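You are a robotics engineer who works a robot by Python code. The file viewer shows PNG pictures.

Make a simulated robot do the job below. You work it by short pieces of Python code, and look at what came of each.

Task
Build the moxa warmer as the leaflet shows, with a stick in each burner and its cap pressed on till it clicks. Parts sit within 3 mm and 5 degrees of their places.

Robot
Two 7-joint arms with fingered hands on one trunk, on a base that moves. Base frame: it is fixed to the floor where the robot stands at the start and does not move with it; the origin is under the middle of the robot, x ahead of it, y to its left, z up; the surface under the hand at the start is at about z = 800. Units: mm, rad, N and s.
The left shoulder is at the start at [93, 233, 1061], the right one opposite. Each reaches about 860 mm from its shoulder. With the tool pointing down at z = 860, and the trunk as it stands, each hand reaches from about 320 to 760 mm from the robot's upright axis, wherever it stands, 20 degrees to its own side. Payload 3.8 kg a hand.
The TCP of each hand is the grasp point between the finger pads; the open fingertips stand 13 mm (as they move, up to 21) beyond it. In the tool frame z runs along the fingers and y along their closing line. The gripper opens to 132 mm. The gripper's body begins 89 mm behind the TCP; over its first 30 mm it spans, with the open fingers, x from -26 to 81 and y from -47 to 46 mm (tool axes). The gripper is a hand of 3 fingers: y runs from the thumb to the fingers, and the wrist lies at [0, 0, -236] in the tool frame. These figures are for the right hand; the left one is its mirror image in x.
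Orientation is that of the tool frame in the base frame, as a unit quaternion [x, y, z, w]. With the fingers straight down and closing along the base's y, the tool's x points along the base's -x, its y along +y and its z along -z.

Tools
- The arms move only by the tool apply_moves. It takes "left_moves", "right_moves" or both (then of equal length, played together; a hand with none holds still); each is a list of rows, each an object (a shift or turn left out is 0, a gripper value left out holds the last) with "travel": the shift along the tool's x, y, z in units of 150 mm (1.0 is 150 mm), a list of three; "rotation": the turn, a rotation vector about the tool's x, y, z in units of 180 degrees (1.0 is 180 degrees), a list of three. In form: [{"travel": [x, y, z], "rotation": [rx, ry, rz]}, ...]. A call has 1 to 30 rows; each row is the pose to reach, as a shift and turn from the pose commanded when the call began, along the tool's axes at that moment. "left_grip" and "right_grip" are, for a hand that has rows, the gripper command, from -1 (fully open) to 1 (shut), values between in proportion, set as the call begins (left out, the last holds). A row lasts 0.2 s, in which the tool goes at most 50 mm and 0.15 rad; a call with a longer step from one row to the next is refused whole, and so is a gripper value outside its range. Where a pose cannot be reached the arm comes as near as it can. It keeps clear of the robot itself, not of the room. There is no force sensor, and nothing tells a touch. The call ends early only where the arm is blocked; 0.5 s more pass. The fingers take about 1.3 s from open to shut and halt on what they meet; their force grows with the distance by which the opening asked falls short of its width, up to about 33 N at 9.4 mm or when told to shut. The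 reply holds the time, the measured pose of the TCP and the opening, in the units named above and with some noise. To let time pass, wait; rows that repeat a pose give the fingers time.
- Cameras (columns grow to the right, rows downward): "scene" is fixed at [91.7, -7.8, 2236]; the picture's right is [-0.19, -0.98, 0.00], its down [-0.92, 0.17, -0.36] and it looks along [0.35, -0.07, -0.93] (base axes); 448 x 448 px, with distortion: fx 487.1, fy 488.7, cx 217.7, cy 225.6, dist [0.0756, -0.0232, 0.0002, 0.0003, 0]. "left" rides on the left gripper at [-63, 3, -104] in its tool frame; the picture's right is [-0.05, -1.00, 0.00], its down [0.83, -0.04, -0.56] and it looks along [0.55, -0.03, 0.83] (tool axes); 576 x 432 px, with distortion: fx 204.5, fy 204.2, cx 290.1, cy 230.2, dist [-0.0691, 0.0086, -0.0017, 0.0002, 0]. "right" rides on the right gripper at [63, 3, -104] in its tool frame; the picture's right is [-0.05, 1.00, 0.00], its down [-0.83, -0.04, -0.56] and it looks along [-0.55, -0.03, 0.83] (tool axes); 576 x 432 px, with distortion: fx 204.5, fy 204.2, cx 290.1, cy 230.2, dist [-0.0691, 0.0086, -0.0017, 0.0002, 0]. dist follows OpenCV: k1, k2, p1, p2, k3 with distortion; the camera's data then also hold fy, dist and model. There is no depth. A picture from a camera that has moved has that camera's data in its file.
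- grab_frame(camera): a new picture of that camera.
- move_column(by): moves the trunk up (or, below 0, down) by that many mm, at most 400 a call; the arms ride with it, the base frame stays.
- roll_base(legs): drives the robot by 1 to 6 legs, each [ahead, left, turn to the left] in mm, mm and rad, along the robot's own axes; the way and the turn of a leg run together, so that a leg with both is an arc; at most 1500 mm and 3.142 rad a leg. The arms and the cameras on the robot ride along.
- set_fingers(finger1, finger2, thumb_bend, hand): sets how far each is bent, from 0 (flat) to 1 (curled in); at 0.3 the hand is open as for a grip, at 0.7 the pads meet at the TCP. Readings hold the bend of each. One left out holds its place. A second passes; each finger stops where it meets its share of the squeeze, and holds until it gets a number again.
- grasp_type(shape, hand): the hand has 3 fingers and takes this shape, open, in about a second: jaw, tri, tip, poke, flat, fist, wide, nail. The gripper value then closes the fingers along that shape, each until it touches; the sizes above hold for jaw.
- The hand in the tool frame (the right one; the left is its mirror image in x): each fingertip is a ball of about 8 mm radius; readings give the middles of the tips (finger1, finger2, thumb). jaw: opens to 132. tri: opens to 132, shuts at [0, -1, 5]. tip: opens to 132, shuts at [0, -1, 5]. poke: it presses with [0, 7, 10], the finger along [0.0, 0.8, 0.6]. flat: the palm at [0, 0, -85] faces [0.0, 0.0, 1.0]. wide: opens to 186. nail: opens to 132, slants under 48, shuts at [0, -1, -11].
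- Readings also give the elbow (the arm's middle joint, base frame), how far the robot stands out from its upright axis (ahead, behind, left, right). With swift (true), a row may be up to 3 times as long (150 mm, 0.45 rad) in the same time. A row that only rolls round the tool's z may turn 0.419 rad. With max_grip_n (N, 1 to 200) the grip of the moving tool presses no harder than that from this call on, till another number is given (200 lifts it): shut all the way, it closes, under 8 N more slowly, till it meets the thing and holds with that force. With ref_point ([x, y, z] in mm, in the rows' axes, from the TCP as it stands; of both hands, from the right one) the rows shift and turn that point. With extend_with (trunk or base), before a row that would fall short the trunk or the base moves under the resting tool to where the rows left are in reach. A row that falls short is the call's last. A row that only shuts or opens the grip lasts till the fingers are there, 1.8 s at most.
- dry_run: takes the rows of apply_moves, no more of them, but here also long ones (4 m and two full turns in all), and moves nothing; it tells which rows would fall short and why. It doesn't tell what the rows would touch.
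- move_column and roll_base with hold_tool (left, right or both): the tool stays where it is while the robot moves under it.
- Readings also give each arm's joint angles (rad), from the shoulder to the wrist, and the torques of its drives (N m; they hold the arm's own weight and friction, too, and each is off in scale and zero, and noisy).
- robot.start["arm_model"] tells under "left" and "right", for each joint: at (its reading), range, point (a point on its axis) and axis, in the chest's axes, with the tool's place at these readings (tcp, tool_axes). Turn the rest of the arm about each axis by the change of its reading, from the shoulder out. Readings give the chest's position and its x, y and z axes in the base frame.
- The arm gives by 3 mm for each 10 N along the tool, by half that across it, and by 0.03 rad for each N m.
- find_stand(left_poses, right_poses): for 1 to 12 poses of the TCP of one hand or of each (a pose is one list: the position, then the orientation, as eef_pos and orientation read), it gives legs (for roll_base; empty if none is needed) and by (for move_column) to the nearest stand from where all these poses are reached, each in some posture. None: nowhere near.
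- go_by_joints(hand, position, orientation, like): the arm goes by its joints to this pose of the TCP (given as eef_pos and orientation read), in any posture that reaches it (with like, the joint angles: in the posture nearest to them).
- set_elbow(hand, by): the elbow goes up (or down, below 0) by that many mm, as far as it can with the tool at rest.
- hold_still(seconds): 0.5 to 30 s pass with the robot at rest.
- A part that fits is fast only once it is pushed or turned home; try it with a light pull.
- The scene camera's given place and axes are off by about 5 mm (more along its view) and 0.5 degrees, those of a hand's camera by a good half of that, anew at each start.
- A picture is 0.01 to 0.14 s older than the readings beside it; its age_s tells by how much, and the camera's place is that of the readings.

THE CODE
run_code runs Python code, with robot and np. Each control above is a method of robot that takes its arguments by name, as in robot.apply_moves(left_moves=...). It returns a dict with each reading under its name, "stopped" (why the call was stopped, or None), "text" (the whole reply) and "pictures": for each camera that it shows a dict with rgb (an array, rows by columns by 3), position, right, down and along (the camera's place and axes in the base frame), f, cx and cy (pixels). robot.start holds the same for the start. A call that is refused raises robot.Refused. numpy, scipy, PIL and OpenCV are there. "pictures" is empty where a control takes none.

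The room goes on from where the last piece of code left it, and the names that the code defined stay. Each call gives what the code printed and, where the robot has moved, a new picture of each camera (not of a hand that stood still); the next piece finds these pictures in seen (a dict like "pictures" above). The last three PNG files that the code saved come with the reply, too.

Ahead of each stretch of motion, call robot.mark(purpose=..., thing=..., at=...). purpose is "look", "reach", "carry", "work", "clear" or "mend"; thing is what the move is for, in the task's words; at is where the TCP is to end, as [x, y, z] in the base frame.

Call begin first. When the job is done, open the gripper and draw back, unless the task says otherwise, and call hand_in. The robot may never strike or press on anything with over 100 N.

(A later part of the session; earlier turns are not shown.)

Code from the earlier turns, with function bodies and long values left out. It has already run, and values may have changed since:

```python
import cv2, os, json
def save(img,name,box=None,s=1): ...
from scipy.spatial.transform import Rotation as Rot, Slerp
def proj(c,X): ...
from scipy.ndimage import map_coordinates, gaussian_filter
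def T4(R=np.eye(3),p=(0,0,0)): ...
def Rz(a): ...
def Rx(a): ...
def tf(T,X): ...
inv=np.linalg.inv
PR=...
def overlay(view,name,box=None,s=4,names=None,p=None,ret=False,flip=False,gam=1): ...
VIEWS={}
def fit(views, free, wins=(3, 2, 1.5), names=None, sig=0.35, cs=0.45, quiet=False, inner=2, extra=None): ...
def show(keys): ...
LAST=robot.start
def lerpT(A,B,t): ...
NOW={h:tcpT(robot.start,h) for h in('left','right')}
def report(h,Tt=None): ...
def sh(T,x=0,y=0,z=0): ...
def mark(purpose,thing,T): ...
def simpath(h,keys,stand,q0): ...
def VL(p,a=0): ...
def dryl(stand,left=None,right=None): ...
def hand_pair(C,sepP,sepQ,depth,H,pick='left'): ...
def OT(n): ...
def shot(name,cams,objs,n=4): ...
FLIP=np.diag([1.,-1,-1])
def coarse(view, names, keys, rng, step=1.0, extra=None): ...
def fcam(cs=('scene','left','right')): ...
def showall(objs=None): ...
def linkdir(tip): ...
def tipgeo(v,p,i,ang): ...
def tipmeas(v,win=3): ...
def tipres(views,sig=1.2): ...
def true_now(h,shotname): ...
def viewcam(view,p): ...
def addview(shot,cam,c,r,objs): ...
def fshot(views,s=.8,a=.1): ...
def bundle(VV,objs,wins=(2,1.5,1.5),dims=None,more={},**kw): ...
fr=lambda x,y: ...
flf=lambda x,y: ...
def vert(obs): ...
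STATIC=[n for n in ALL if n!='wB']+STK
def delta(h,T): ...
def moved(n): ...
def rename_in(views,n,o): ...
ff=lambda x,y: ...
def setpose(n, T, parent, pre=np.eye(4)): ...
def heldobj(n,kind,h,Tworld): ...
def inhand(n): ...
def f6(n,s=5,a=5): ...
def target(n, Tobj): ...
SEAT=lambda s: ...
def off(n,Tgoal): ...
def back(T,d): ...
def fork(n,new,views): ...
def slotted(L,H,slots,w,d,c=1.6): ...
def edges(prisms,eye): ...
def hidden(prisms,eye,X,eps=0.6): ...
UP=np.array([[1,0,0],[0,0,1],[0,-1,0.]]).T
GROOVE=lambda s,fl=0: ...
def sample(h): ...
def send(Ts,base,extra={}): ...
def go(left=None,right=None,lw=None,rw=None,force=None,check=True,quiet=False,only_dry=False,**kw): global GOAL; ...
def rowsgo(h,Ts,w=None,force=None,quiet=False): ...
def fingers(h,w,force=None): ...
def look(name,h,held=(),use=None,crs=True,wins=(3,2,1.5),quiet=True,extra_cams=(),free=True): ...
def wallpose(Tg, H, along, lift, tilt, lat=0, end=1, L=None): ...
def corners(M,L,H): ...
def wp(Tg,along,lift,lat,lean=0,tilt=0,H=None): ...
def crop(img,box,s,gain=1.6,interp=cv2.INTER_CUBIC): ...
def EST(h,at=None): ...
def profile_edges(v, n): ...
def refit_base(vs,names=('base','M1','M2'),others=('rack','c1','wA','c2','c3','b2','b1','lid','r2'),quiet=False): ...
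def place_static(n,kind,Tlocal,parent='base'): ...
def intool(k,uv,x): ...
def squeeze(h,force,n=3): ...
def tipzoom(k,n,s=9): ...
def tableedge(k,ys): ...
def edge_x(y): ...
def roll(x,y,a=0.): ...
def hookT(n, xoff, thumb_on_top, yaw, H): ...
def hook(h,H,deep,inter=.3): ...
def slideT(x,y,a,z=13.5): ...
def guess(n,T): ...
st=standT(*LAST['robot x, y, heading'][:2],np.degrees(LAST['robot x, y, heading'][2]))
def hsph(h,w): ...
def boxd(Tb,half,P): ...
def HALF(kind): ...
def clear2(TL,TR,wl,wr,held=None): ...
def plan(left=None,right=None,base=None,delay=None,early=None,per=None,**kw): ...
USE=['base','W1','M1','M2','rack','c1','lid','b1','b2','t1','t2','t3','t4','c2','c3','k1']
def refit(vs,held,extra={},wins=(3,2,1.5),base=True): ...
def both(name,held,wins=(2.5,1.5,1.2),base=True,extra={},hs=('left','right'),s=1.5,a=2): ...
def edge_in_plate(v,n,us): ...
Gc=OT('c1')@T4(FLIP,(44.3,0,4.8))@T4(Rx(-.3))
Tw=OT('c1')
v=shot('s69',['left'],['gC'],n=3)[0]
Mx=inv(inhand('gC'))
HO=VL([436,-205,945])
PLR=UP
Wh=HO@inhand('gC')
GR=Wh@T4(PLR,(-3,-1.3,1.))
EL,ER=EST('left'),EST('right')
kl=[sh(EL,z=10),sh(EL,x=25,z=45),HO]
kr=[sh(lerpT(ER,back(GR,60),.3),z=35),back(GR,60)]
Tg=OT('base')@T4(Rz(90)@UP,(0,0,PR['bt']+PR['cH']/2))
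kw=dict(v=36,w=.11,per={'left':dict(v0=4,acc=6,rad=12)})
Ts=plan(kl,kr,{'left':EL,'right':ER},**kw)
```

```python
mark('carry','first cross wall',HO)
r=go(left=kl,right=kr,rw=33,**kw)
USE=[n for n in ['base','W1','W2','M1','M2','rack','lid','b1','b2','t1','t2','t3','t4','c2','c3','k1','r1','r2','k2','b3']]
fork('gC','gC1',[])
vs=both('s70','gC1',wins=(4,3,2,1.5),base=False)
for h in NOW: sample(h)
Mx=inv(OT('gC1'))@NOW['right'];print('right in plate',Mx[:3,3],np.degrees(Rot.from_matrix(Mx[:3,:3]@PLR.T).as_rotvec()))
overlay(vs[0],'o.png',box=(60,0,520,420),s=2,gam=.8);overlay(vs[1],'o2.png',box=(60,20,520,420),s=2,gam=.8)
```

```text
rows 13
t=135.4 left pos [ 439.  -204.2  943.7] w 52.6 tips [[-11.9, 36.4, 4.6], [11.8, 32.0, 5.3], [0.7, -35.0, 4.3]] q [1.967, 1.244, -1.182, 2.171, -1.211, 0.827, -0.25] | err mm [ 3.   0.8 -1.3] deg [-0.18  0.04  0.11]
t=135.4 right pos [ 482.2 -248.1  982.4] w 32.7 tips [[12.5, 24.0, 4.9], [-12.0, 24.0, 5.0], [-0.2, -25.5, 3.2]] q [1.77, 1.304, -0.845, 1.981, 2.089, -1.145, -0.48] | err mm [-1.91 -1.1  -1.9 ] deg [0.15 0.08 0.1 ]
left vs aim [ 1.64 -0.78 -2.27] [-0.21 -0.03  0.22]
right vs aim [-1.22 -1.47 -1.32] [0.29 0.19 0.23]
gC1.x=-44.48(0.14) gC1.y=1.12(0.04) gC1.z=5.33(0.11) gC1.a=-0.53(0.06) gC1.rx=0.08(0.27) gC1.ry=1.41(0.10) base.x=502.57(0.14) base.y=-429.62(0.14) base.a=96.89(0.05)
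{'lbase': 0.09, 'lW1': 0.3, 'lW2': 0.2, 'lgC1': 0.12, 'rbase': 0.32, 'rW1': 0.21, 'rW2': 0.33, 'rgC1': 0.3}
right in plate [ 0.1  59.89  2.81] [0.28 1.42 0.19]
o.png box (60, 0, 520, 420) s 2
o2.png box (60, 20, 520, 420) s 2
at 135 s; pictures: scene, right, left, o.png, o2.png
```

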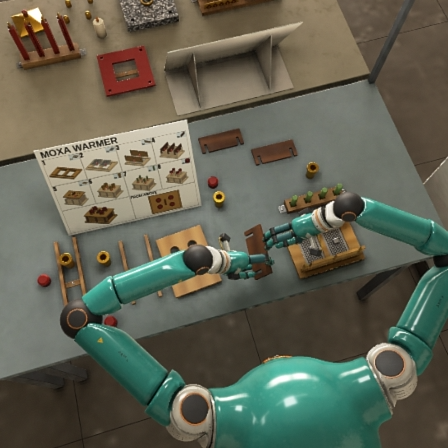

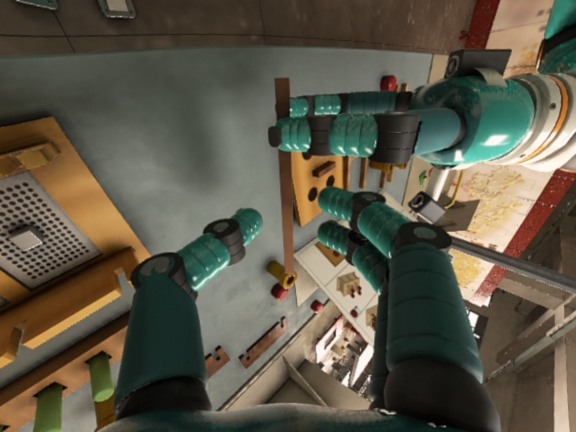

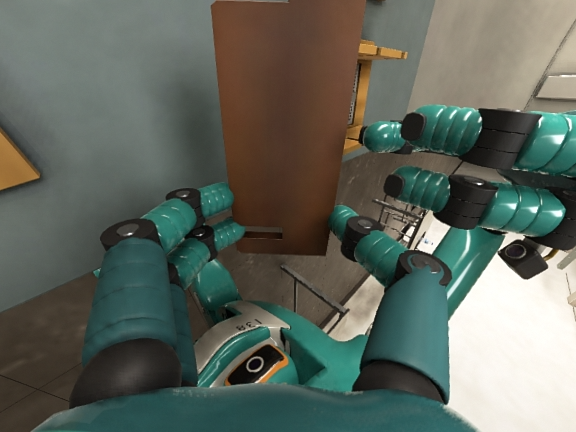

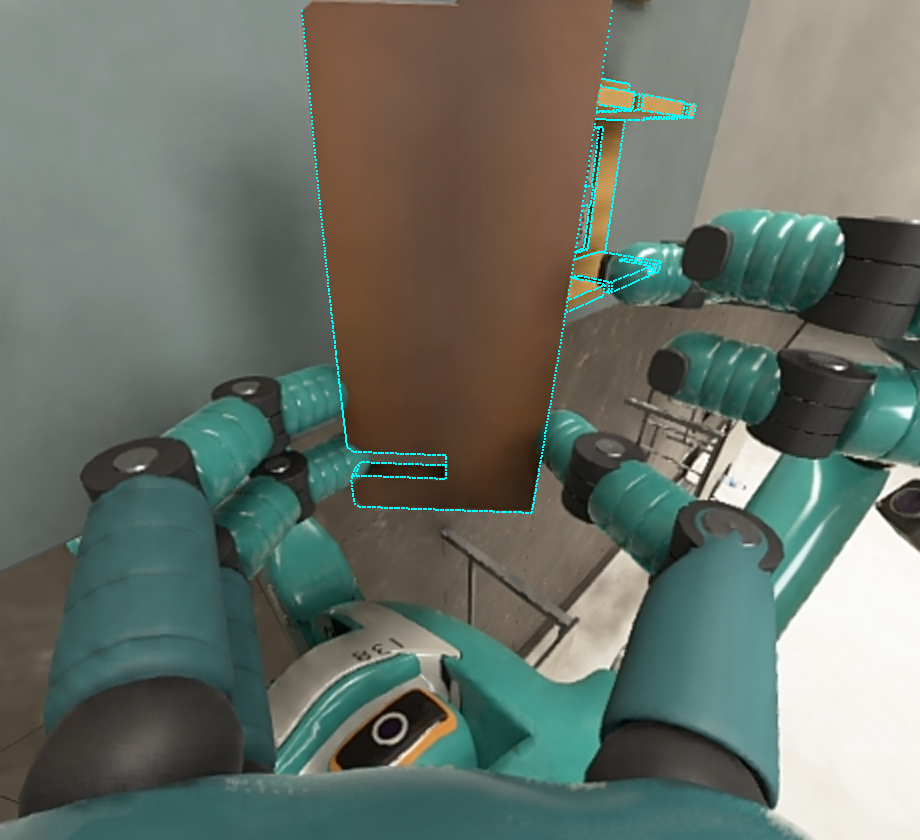

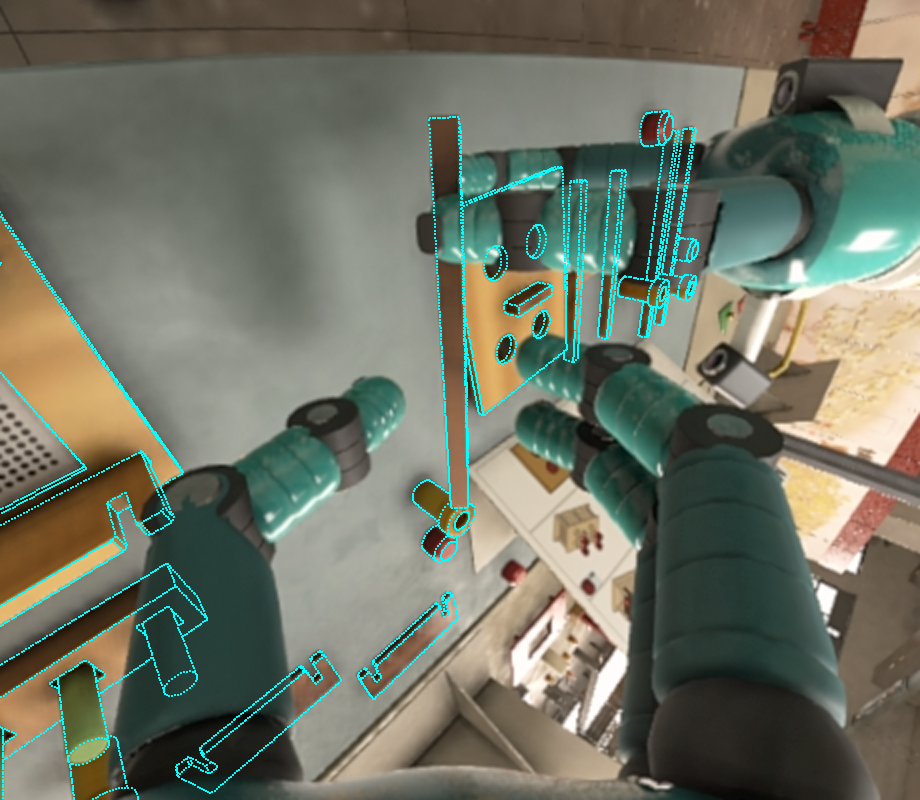

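```python
GR=OT('gC1')@T4(PLR,(-3,-1.3,1.))
mark('reach','first cross wall',GR)
r=go(right=[GR],v=24,v1=5)
vs=both('s71','gC1',base=False,s=.3,a=.3)
for h in NOW: sample(h)
Mx=inv(OT('gC1'))@NOW['right'];print('right in plate',Mx[:3,3],np.degrees(Rot.from_matrix(Mx[:3,:3]@PLR.T).as_rotvec()))
if abs(Mx[2,3]-1)<1.6:
    r=squeeze('right',30,3)
    fork('gC1','gC2',[])
    vs=both('s72','gC2',base=False)
    Mx=inv(OT('gC2'))@NOW['right'];print('right in plate',Mx[:3,3],np.degrees(Rot.from_matrix(Mx[:3,:3]@PLR.T).as_rotvec()))
overlay(vs[1],'o2.png',box=(160,0,420,340),s=2.6,gam=.8)
```

```text
rows 4
t=136.5 right pos [ 486.2 -208.3  937.8] w 32.7 tips [[12.5, 24.0, 4.9], [-12.0, 24.0, 5.0], [-0.2, -25.5, 3.2]] q [1.74, 1.192, -0.918, 1.997, 1.946, -1.054, -0.394] | err mm [ 1.06 -1.29 -0.1 ] deg [-0.3  -0.    0.17]
left vs aim [ 0.39 -0.24  0.91] [ 0.04 -0.07  0.06]
right vs aim [ 0.17 -2.3   0.59] [-0.08  0.09  0.23]
gC1.x=-44.40(0.12) gC1.y=1.13(0.04) gC1.z=5.48(0.11) gC1.a=-0.55(0.06) gC1.rx=0.02(0.24) gC1.ry=1.45(0.07) base.x=502.57(0.14) base.y=-429.62(0.14) base.a=96.89(0.05)
{'lbase': 0.08, 'lW1': 0.34, 'lW2': 0.31, 'lgC1': 0.13, 'rbase': 0.12, 'rW1': 0.2, 'rgC1': 0.15}
right in plate [-3.08 -0.17 -0.85] [0.22 0.1  0.22]
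o2.png box (160, 0, 420, 340) s 2.6
at 137 s; pictures: scene, right, o2.png
```

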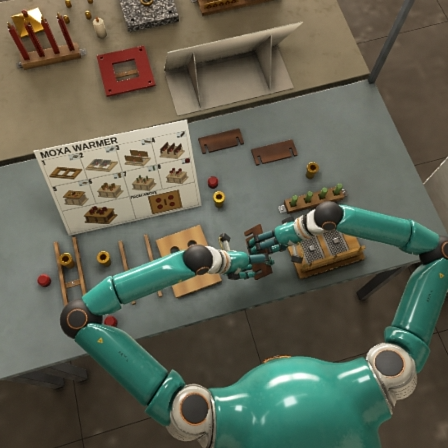

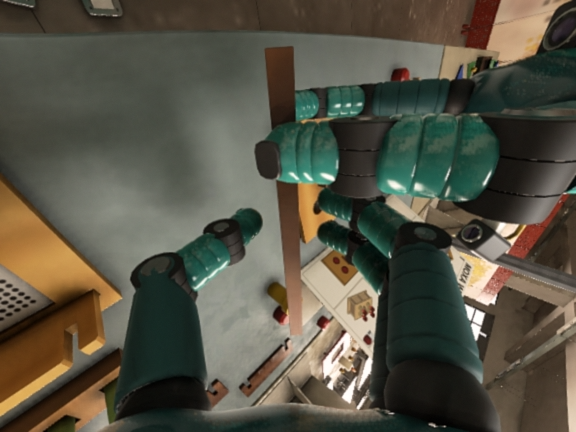

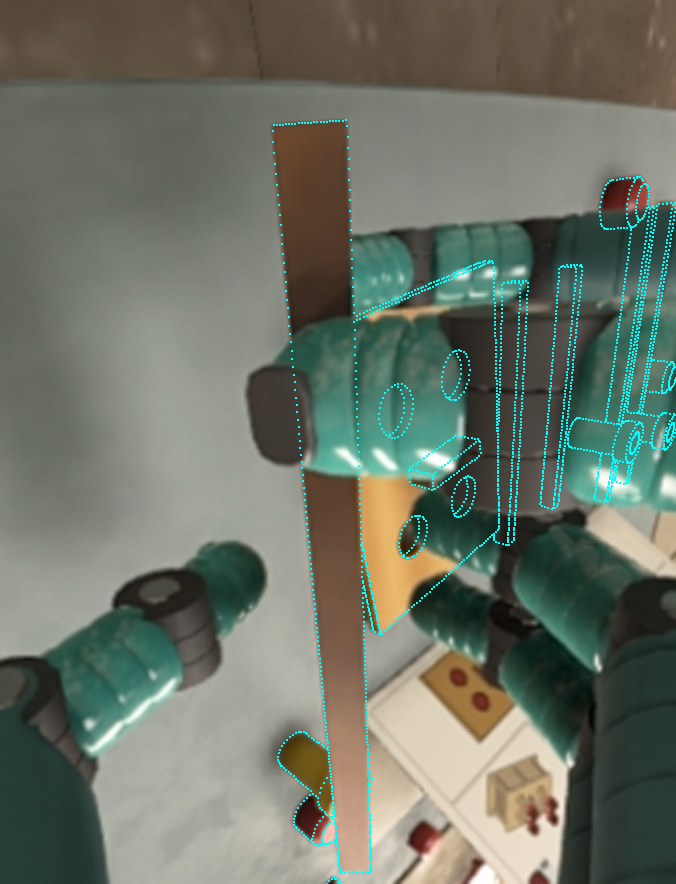

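```python
GR=OT('gC1')@T4(PLR,(-3,-.5,.8))
r=rowsgo('right',[GR]*3,w=0,force=30)
fork('gC1','gC2',[])
vs=both('s72','gC2',base=False)
Mx=inv(OT('gC2'))@NOW['right'];print('right in plate',Mx[:3,3],np.degrees(Rot.from_matrix(Mx[:3,:3]@PLR.T).as_rotvec()))
overlay(vs[1],'o2.png',box=(160,0,420,340),s=2.6,gam=.8)
```

```text
t=137.6 right pos [ 485.7 -208.1  939. ] w 2.1 tips [[11.7, 9.5, 5.5], [-12.1, 11.1, 6.3], [0.8, -12.4, 5.1]] q [1.738, 1.192, -0.918, 2.002, 1.939, -1.042, -0.382] | err mm [ 0.44 -0.2  -0.41] deg [ 0.07 -0.04 -0.34]
left vs aim [ 0.23 -0.33 -0.22] [-0.02 -0.02  0.06]
right vs aim [ 0.42  0.16 -0.12] [ 0.28 -0.02 -0.27]
gC2.x=-44.40(0.15) gC2.y=1.25(0.04) gC2.z=5.11(0.13) gC2.a=-0.62(0.06) gC2.rx=0.24(0.12) gC2.ry=0.98(0.07) base.x=502.57(0.14) base.y=-429.62(0.14) base.a=96.89(0.05)
{'lbase': 0.1, 'lW1': 0.31, 'lW2': 0.52, 'lgC2': 0.12, 'rbase': 0.12, 'rW1': 0.2, 'rgC2': 0.18}
right in plate [-3.43 -0.64  0.66] [-0.5  -0.66 -0.28]
o2.png box (160, 0, 420, 340) s 2.6
at 138 s; pictures: scene, right, o2.png
```

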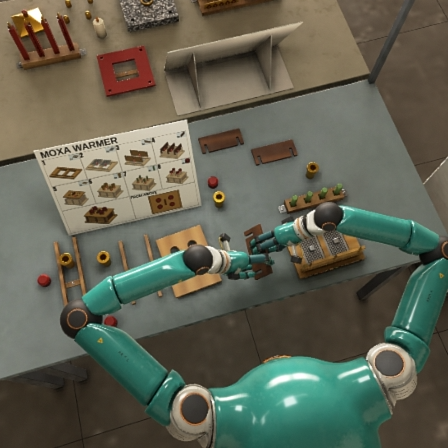

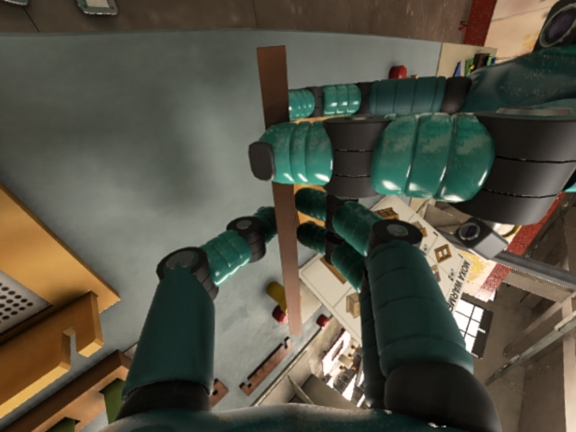

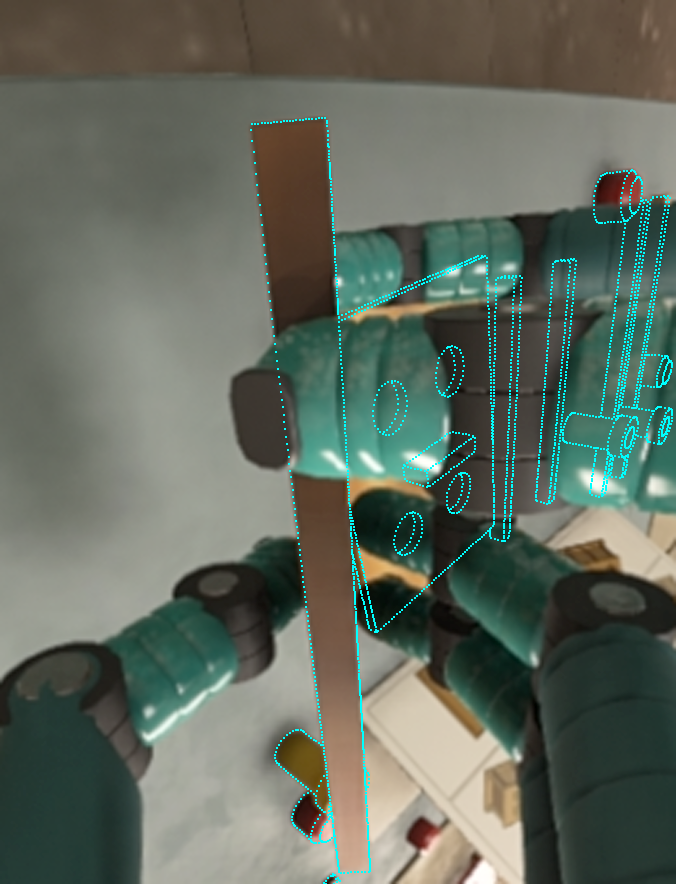

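```python
f=robot.grab_frame(camera='right');print({k:x for k,x in f.items() if k in('time','right_fingertips','right_grip_width','right_bend')},f['text'][:300])
```

```text
{} taken
at 138 s; pictures: none, as the robot has not moved
```

```python
mark('clear','first cross wall',back(NOW['left'],45))
r=fingers('left',73);report('right')
heldobj('gC3','cross','right',OT('gC2'))
vs=both('s73','gC3',base=False,wins=(4,3,2,1.5),a=3)
for h in NOW: sample(h)
Mx=inv(OT('gC3'))@NOW['right'];print('right in plate',Mx[:3,3],np.degrees(Rot.from_matrix(Mx[:3,:3]@PLR.T).as_rotvec()))
overlay(vs[0],'o.png',box=(160,0,420,340),s=2.6,gam=.8);overlay(vs[1],'o2.png',box=(160,0,420,340),s=2.6,gam=.8)
```

```text
t=138.7 left pos [ 439.  -203.6  943.9] w 72.1 tips [[-11.8, 44.9, 4.4], [11.8, 44.2, 4.8], [-0.4, -46.2, 4.2]] q [1.967, 1.244, -1.18, 2.171, -1.211, 0.829, -0.25]
t=138.7 right pos [ 485.7 -208.   938.9] w 2.7 tips [[11.5, 8.2, 5.2], [-12.8, 9.8, 4.3], [0.8, -10.6, 4.3]] q [1.738, 1.192, -0.918, 2.002, 1.939, -1.042, -0.382]
left vs aim [ 0.18 -0.09  0.01] [-0.02 -0.09  0.05]
right vs aim [ 0.35  0.27 -0.28] [ 0.28  0.   -0.25]
gC3.x=3.45(0.07) gC3.y=-0.12(0.19) gC3.z=-1.84(0.31) gC3.a=0.27(0.03) gC3.rx=1.62(0.36) gC3.ry=-0.54(0.08) base.x=502.57(0.14) base.y=-429.62(0.14) base.a=96.89(0.05)
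{'lbase': 0.1, 'lW1': 0.3, 'lW2': 0.58, 'lgC3': 0.14, 'rbase': 0.12, 'rW1': 0.2, 'rgC3': 0.18}
right in plate [-3.44 -1.85  0.17] [-2.12 -0.39  0.25]
o.png box (160, 0, 420, 340) s 2.6
o2.png box (160, 0, 420, 340) s 2.6
at 139 s; pictures: scene, left, o.png, o2.png
```

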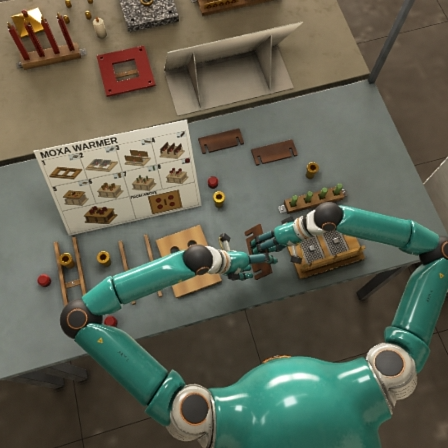

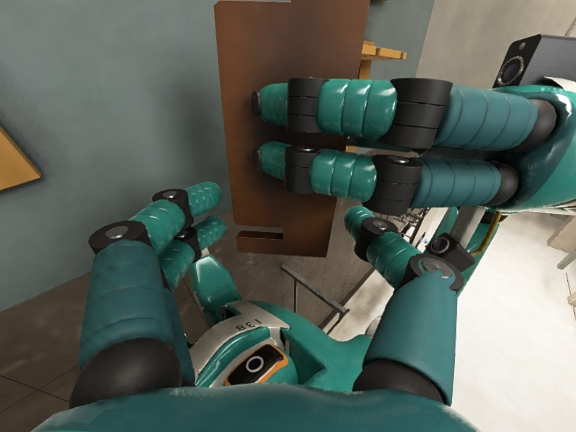

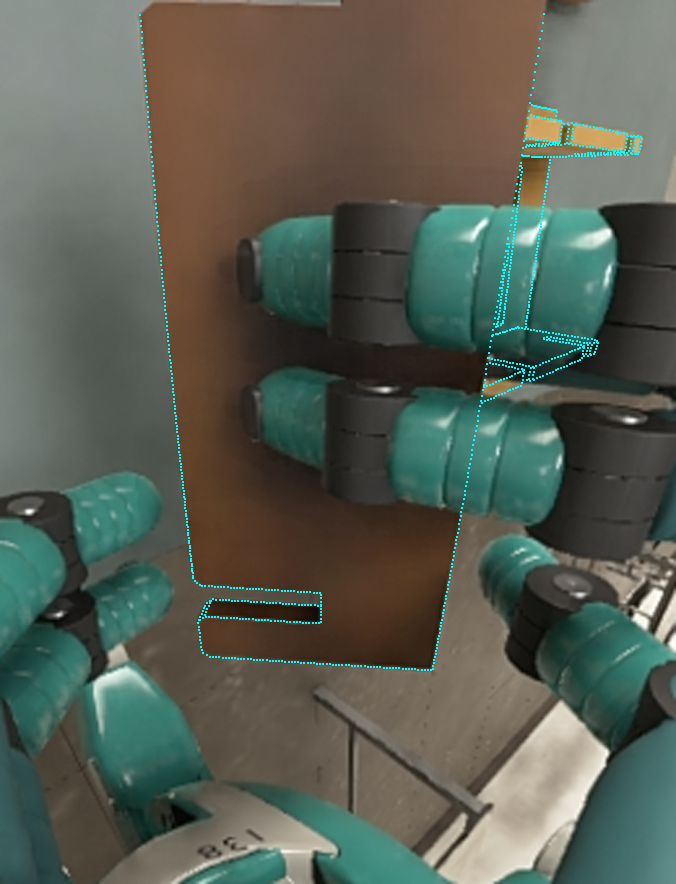

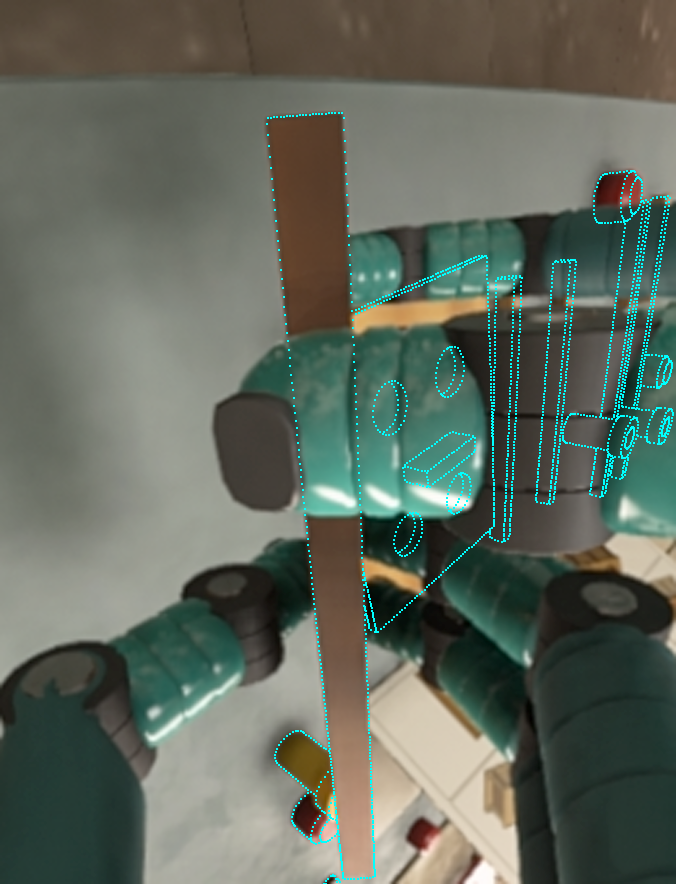

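```python
XW=lambda s:OT('base')@T4(Rz(90)@UP,(s*PR['lS'],0,PR['bt']+PR['cH']/2))
def carry_cross(n,s,lpark=55,dry=False):
    Tg=XW(s);A1=target(n,sh(Tg,z=61.2+6))
    ER,EL=EST('right'),EST('left')
    kr=[sh(lerpT(ER,A1,.75),z=18),sh(A1,z=16),A1];kl=[back(EL,lpark)]
    kw=dict(v=40,w=.125,rad=25,delay={'right':3},early={'left':7})
    Ts=plan(kl,kr,{'left':EL,'right':ER},**kw);clear2(Ts['left'],Ts['right'],72,5,n)
    print('lowest',[int(min(tf(T@inhand(n),np.array([[s_*72,-29.7,0] for s_ in(-1,1)]))[:,2])) for T in Ts['right']])
    if dry: return
    mark('carry','cross wall',target(n,Tg))
    return go(left=kl,right=kr,**kw)
carry_cross('gC3',-1,dry=True)
```

```text
hand-hand, hand-plate: [(14, 6), (14, 8), (15, 15), (20, 31), (37, 56), (64, 88), (97, 124), (127, 157), (157, 192), (189, 226), (219, 260), (244, 287), (261, 305), (261, 308)]
lowest [917, 917, 917, 916, 915, 913, 911, 909, 907, 905, 901, 898, 891, 879]
at 139 s; pictures: none, as the robot has not moved
```

```python
r=carry_cross('gC3',-1)
fork('gC3','gC4',[])
vs=both('s74','gC4',extra={**f6('W1',.3,.7),**f6('W2',.3,.7)},s=.7,a=1)
for h in NOW: sample(h)
Tg=XW(-1);M=off('gC4',Tg);corners(M,PR['cL'],PR['cH'])
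overlay(vs[0],'o.png',box=(280,0,520,180),s=4,gam=.8);overlay(vs[1],'o2.png',box=(130,0,520,400),s=2.2,gam=.8)
```

```text
hand-hand, hand-plate: [(14, 6), (14, 8), (15, 15), (20, 31), (37, 56), (64, 88), (97, 124), (127, 157), (157, 192), (189, 226), (219, 260), (244, 287), (261, 305), (261, 308)]
lowest [917, 917, 917, 916, 915, 913, 911, 909, 907, 905, 901, 898, 891, 879]
rows 14
t=142.0 left pos [ 438.1 -165.8  982.8] w 72.1 tips [[-11.8, 44.9, 4.4], [11.8, 44.2, 4.8], [-0.4, -46.2, 4.2]] q [1.976, 1.367, -1.096, 2.162, -1.04, 0.92, -0.363] | err mm [ 0.75  0.98 -0.15] deg [-0.08  0.14 -0.08]
t=142.0 right pos [ 517.8 -507.2  909.2] w 2.7 tips [[11.5, 8.2, 5.2], [-12.8, 9.8, 4.3], [0.2, -10.2, 3.4]] q [1.778, 1.52, -0.997, 1.812, 1.784, -1.7, -0.925] | err mm [ 2.46 -0.58  1.57] deg [-0.04  0.08 -0.19]
left vs aim [ 0.61 -0.21  1.57] [0.   0.2  0.01]
right vs aim [ 2.33 -0.6   1.74] [-0.02  0.08 -0.09]
gC4.x=3.46(0.06) gC4.y=-0.22(0.29) gC4.z=-1.84(0.20) gC4.a=0.23(0.04) gC4.rx=2.33(0.55) gC4.ry=-0.25(0.17) base.x=502.59(0.15) base.y=-429.39(0.13) base.a=96.79(0.05) W1.x=-0.61(0.15) W1.y=-55.05(0.11) W1.z=38.56(0.17) W1.a=-0.03(0.09) W1.rx=-0.07(0.18) W1.ry=-0.04(0.13) W2.x=-0.10(0.12) W2.y=55.13(0.17) W2.z=38.60(0.18) W2.a=0.00(0.05) W2.rx=0.18(0.30) W2.ry=0.01(0.15)
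{'lbase': 0.13, 'lW1': 0.25, 'lW2': 0.17, 'lgC4': 0.15, 'rbase': 0.17, 'rW1': 0.18, 'rW2': 0.21, 'rgC4': 0.19}
gC4 vs goal: mm [-2.32 68.93 -1.19] deg [0.72 0.06 0.39]
bottom corners (along, height, lateral): [-2.12 69.43 -1.63] [-2.12 68.45 -1.49]
o.png box (280, 0, 520, 180) s 4
o2.png box (130, 0, 520, 400) s 2.2
at 142 s; pictures: scene, right, left, o.png, o2.png
```

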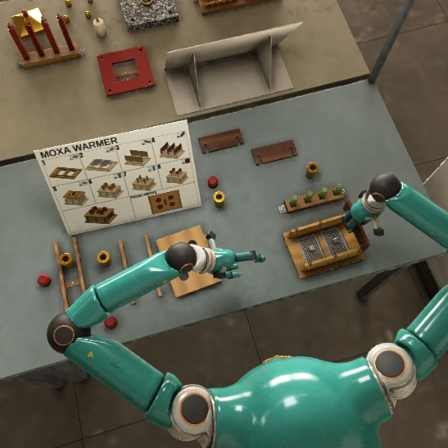

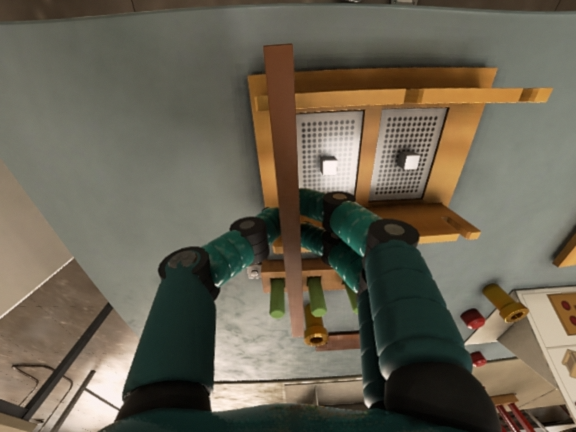

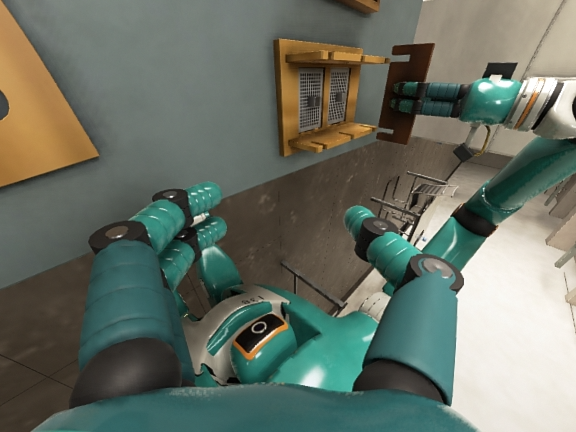

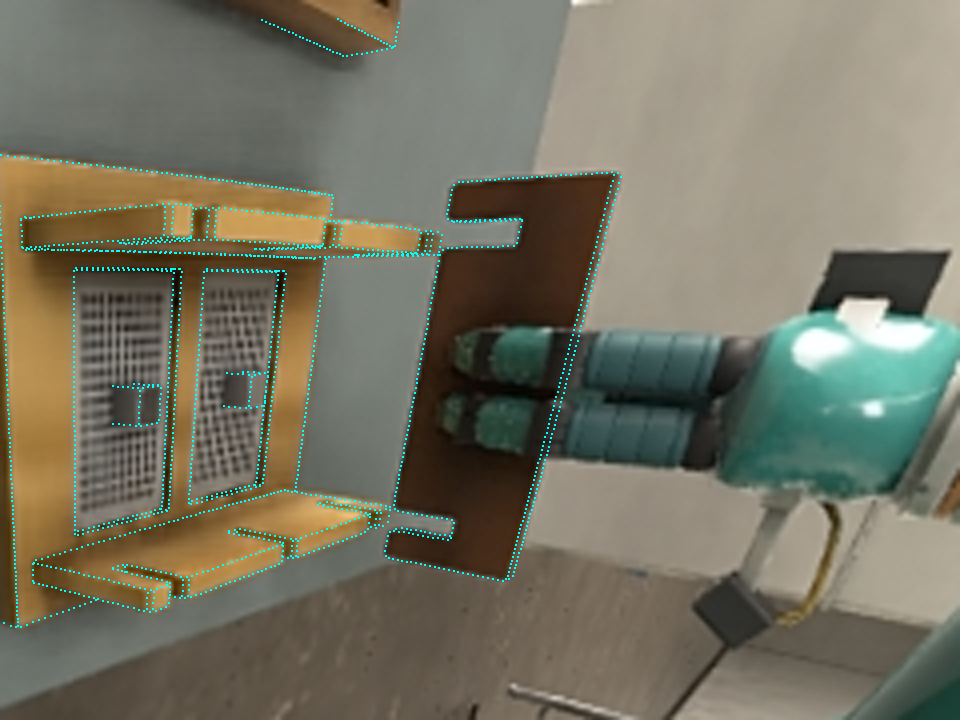

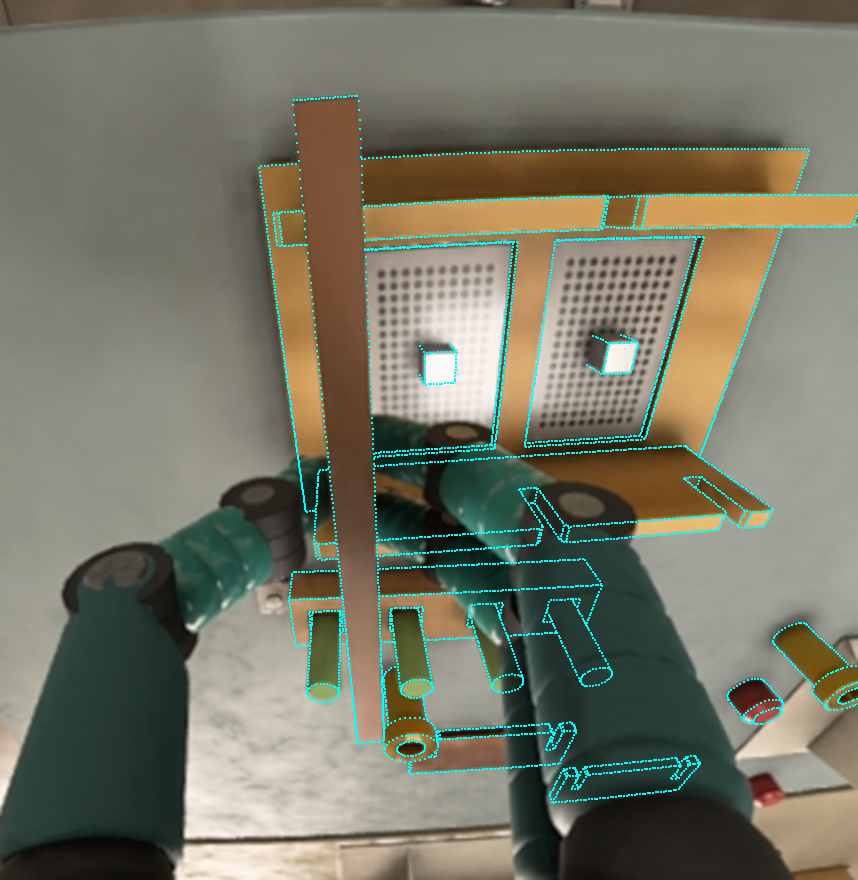

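```python
def XT(s): return XW(s)@T4(p=((PR['W1.y']+PR['W2.y'])/2,0,(PR['W1.x']+PR['W2.x'])/2))
Tg=XT(-1)
r=rowsgo('right',[target('gC4',sh(Tg,z=z)) for z in(65,62,56,48,41)])
fork('gC4','gC5',[])
vs=both('s75','gC5',extra={**f6('W1',.3,.7),**f6('W2',.3,.7)},s=.4,a=.6)
Tg=XT(-1);M=off('gC5',Tg);corners(M,PR['cL'],PR['cH'])
overlay(vs[0],'o.png',box=(280,0,520,180),s=4,gam=.8)
```

```text
t=143.4 right pos [ 513.4 -505.8  877.7] w 2.7 tips [[11.5, 8.2, 5.2], [-12.8, 9.8, 4.3], [0.8, -9.7, 4.4]] q [1.742, 1.543, -1.052, 1.854, 1.77, -1.597, -0.925] | err mm [-1.83  0.85 -3.76] deg [0.03 0.11 0.17]
left vs aim [ 0.1  -0.15  0.3 ] [-0.    0.01  0.02]
right vs aim [-0.31  0.55 -3.31] [ 0.1   0.16 -0.02]
gC5.x=3.46(0.06) gC5.y=-0.34(0.20) gC5.z=-1.80(0.18) gC5.a=0.11(0.04) gC5.rx=2.31(0.39) gC5.ry=-0.10(0.19) base.x=502.62(0.14) base.y=-429.32(0.12) base.a=96.77(0.04) W1.x=-0.46(0.13) W1.y=-54.73(0.13) W1.z=38.48(0.14) W1.a=0.00(0.10) W1.rx=-0.80(0.20) W1.ry=-0.11(0.10) W2.x=0.02(0.12) W2.y=54.95(0.09) W2.z=38.42(0.15) W2.a=-0.05(0.05) W2.rx=-0.05(0.15) W2.ry=-0.18(0.16)
{'lbase': 0.13, 'lW1': 0.29, 'lW2': 0.22, 'lgC5': 0.16, 'rbase': 0.19, 'rW1': 0.22, 'rW2': 0.32, 'rgC5': 0.17}
gC5 vs goal: mm [ 0.86 37.13  0.55] deg [-0.11  0.2   0.25]
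bottom corners (along, height, lateral): [ 0.99 37.45  0.36] [ 0.99 36.81  0.86]
o.png box (280, 0, 520, 180) s 4
at 143 s; pictures: scene, right, o.png
```

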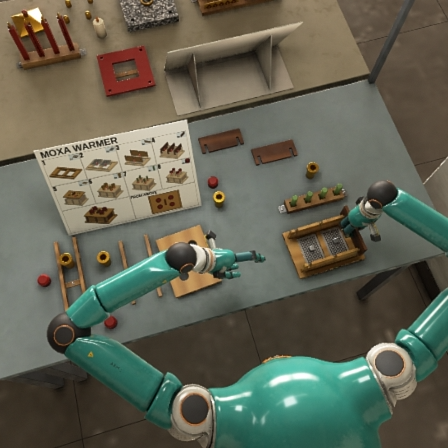

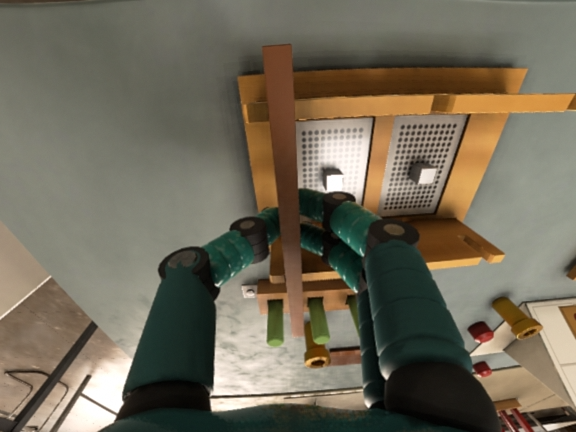

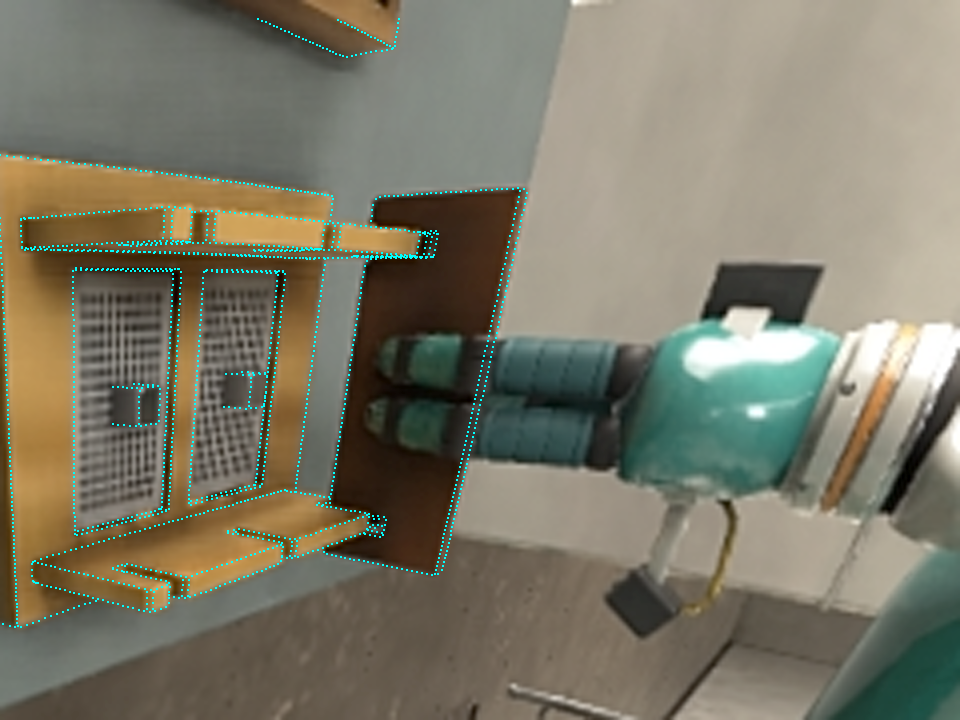

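```python
sample('right')
r=rowsgo('right',[target('gC5',sh(Tg,z=z)) for z in(34,30.5,26,18,10,4,2.5)])
fork('gC5','gC6',[])
vs=both('s76','gC6',extra={**f6('W1',.3,.7),**f6('W2',.3,.7)},s=.6,a=.8)
Tg=XT(-1);M=off('gC6',Tg);corners(M,PR['cL'],PR['cH'])
overlay(vs[0],'o.png',box=(280,0,520,180),s=4,gam=.8)
```

```text
t=145.1 right pos [ 515.8 -505.5  844.7] w 2.7 tips [[11.5, 8.2, 5.2], [-12.8, 9.8, 4.3], [0.8, -9.7, 4.4]] q [1.677, 1.534, -1.07, 1.871, 1.717, -1.522, -0.922] | err mm [0.65 0.85 1.68] deg [-0.06 -0.09  0.19]
left vs aim [-0.13 -0.15  0.13] [ 0.   -0.05  0.03]
right vs aim [ 0.38  0.59 -0.04] [ 0.01 -0.1   0.2 ]
gC6.x=3.36(0.07) gC6.y=-0.31(0.26) gC6.z=-1.83(0.19) gC6.a=0.22(0.04) gC6.rx=2.20(0.50) gC6.ry=-0.01(0.19) base.x=502.73(0.16) base.y=-429.20(0.12) base.a=96.81(0.04) W1.x=0.19(0.10) W1.y=-55.04(0.13) W1.z=38.46(0.10) W1.a=0.01(0.09) W1.rx=-0.21(0.17) W1.ry=-0.09(0.07) W2.x=0.26(0.09) W2.y=55.12(0.06) W2.z=38.44(0.09) W2.a=0.00(0.04) W2.rx=0.24(0.09) W2.ry=-0.17(0.15)
{'lbase': 0.14, 'lW1': 0.28, 'lW2': 0.19, 'lgC6': 0.16, 'rbase': 0.23, 'rW1': 0.19, 'rW2': 0.2, 'rgC6': 0.23}
gC6 vs goal: mm [-0.28  3.83 -0.19] deg [-0.08  0.07 -0.09]
bottom corners (along, height, lateral): [-0.33  3.72 -0.23] [-0.33  3.94 -0.05]
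o.png box (280, 0, 520, 180) s 4
at 145 s; pictures: scene, right, o.png
```

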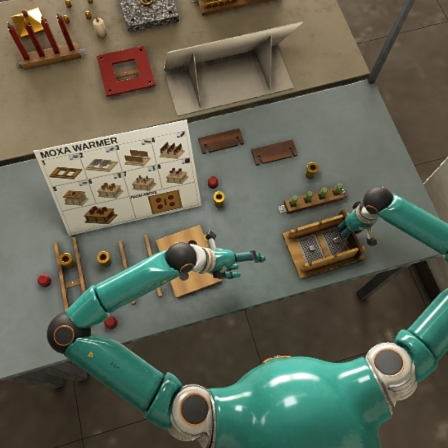

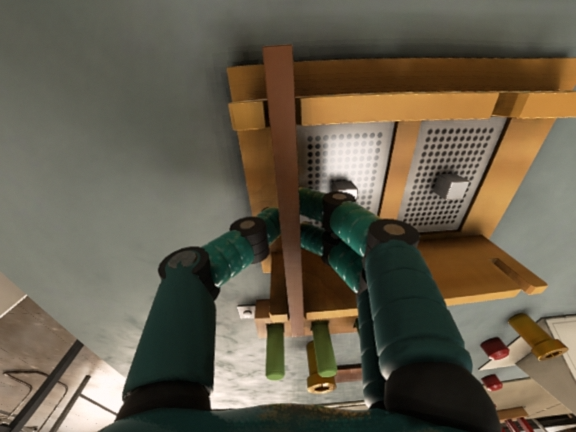

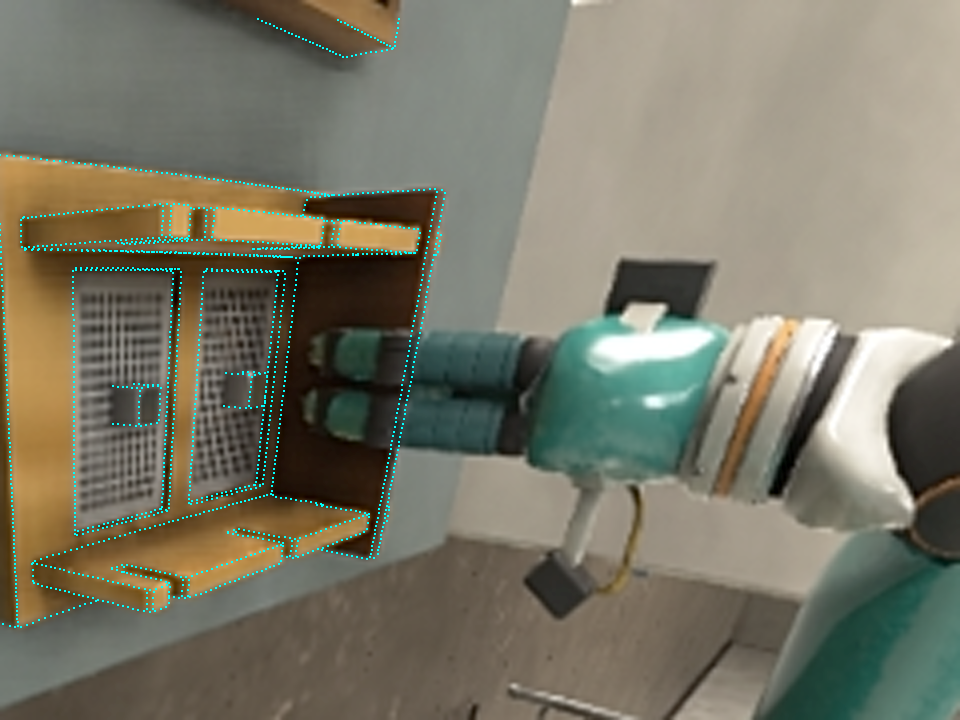

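```python
sample('right')
mark('work','cross wall',target('gC6',Tg))
r=rowsgo('right',[target('gC6',sh(Tg,z=z)) for z in(.5,-1.8)])
fork('gC6','gC7',[])
vs=both('s77','gC7',s=.6,a=.8)
Tg=XT(-1);M=off('gC7',Tg);corners(M,PR['cL'],PR['cH'])
```

```text
t=145.7 right pos [ 515.6 -504.4  841.6] w 3.1 tips [[11.5, 8.2, 5.2], [-12.8, 9.8, 4.3], [0.8, -9.7, 4.4]] q [1.669, 1.534, -1.07, 1.876, 1.71, -1.511, -0.92] | err mm [0.36 1.4  2.91] deg [ 0.06 -0.33 -0.08]
left vs aim [-0.3  -0.04  0.38] [-0.01 -0.05  0.02]
right vs aim [-0.27  0.13  2.  ] [ 0.09 -0.23  0.04]
gC7.x=3.34(0.07) gC7.y=-0.42(0.30) gC7.z=-2.06(0.21) gC7.a=0.03(0.04) gC7.rx=2.27(0.57) gC7.ry=0.24(0.20) base.x=502.72(0.14) base.y=-429.21(0.11) base.a=96.81(0.03)
{'lbase': 0.14, 'lW1': 0.22, 'lW2': 0.18, 'lgC7': 0.16, 'rbase': 0.22, 'rW1': 0.19, 'rW2': 0.28, 'rgC7': 0.3}
gC7 vs goal: mm [0.23 0.41 0.04] deg [0.01 0.23 0.  ]
bottom corners (along, height, lateral): [ 0.23  0.41 -0.25] [0.23 0.41 0.33]
at 146 s; pictures: scene, right
```

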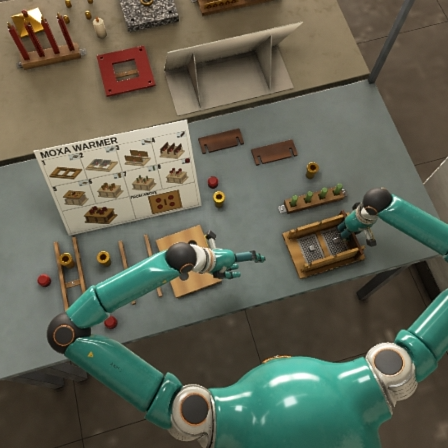

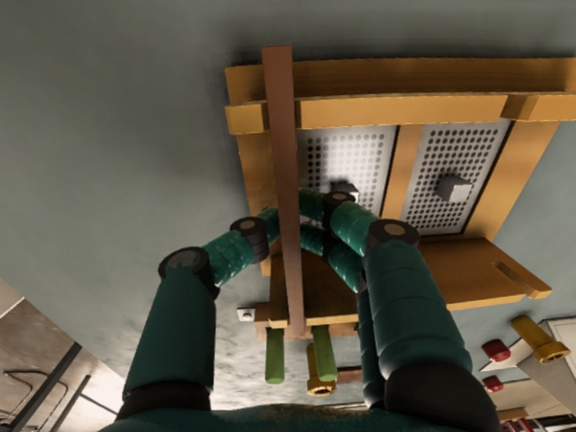

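```python
print([k for k in VIEWS if k[:3] in('s57','s58','s61','s67','s68','s70','s74','s75')])
ks=[k for k in VIEWS if k.startswith('s67')]+[k for k in VIEWS if k.startswith('s74') and VIEWS[k]['cam']=='left']+[k for k in VIEWS if k.startswith('s61') and VIEWS[k]['cam']=='left']
for k,f,box in zip(ks,['a.png','b.png','c.png'],[(170,180,400,400),(150,200,400,400),(0,0,230,180)]):
    v=VIEWS[k];c=viewcam(v,PR);s=4
    o=cv2.resize(c['rgb'][box[1]:box[3],box[0]:box[2]],None,fx=s,fy=s,interpolation=cv2.INTER_CUBIC);o=(255*(o/255.)**.7).astype(np.uint8)
    for x in(50,100,150,200):
        for z in(700,750,800,850,900,950):
            u=proj(c,np.array([[18+x,-194,z]],float))[0];q=((u-box[:2]+.5)*s).astype(int)
            if 0<=q[0]<o.shape[1] and 0<=q[1]<o.shape[0]: cv2.circle(o,tuple(map(int,q)),3,(255,0,255),-1);cv2.putText(o,'%d,%d'%(x,z),(int(q[0])+4,int(q[1])),0,.4,(255,255,0),1)
    save(o,f);print(k,c['position'])
```

```text
['s57r', 's57l', 's58r', 's58l', 's61l', 's61r', 's67l', 's68l', 's70l', 's70r', 's74l', 's74r', 's75l', 's75r']
s67l [ 401.97 -149.85  937.56]
s74l [ 499.72  -92.78 1059.15]
code120:8: RuntimeWarning: invalid value encountered in cast
  u=proj(c,np.array([[18+x,-194,z]],float))[0];q=((u-box[:2]+.5)*s).astype(int)
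s61l [ 442.04 -358.74  958.88]
at 146 s; pictures: a.png, b.png, c.png
```

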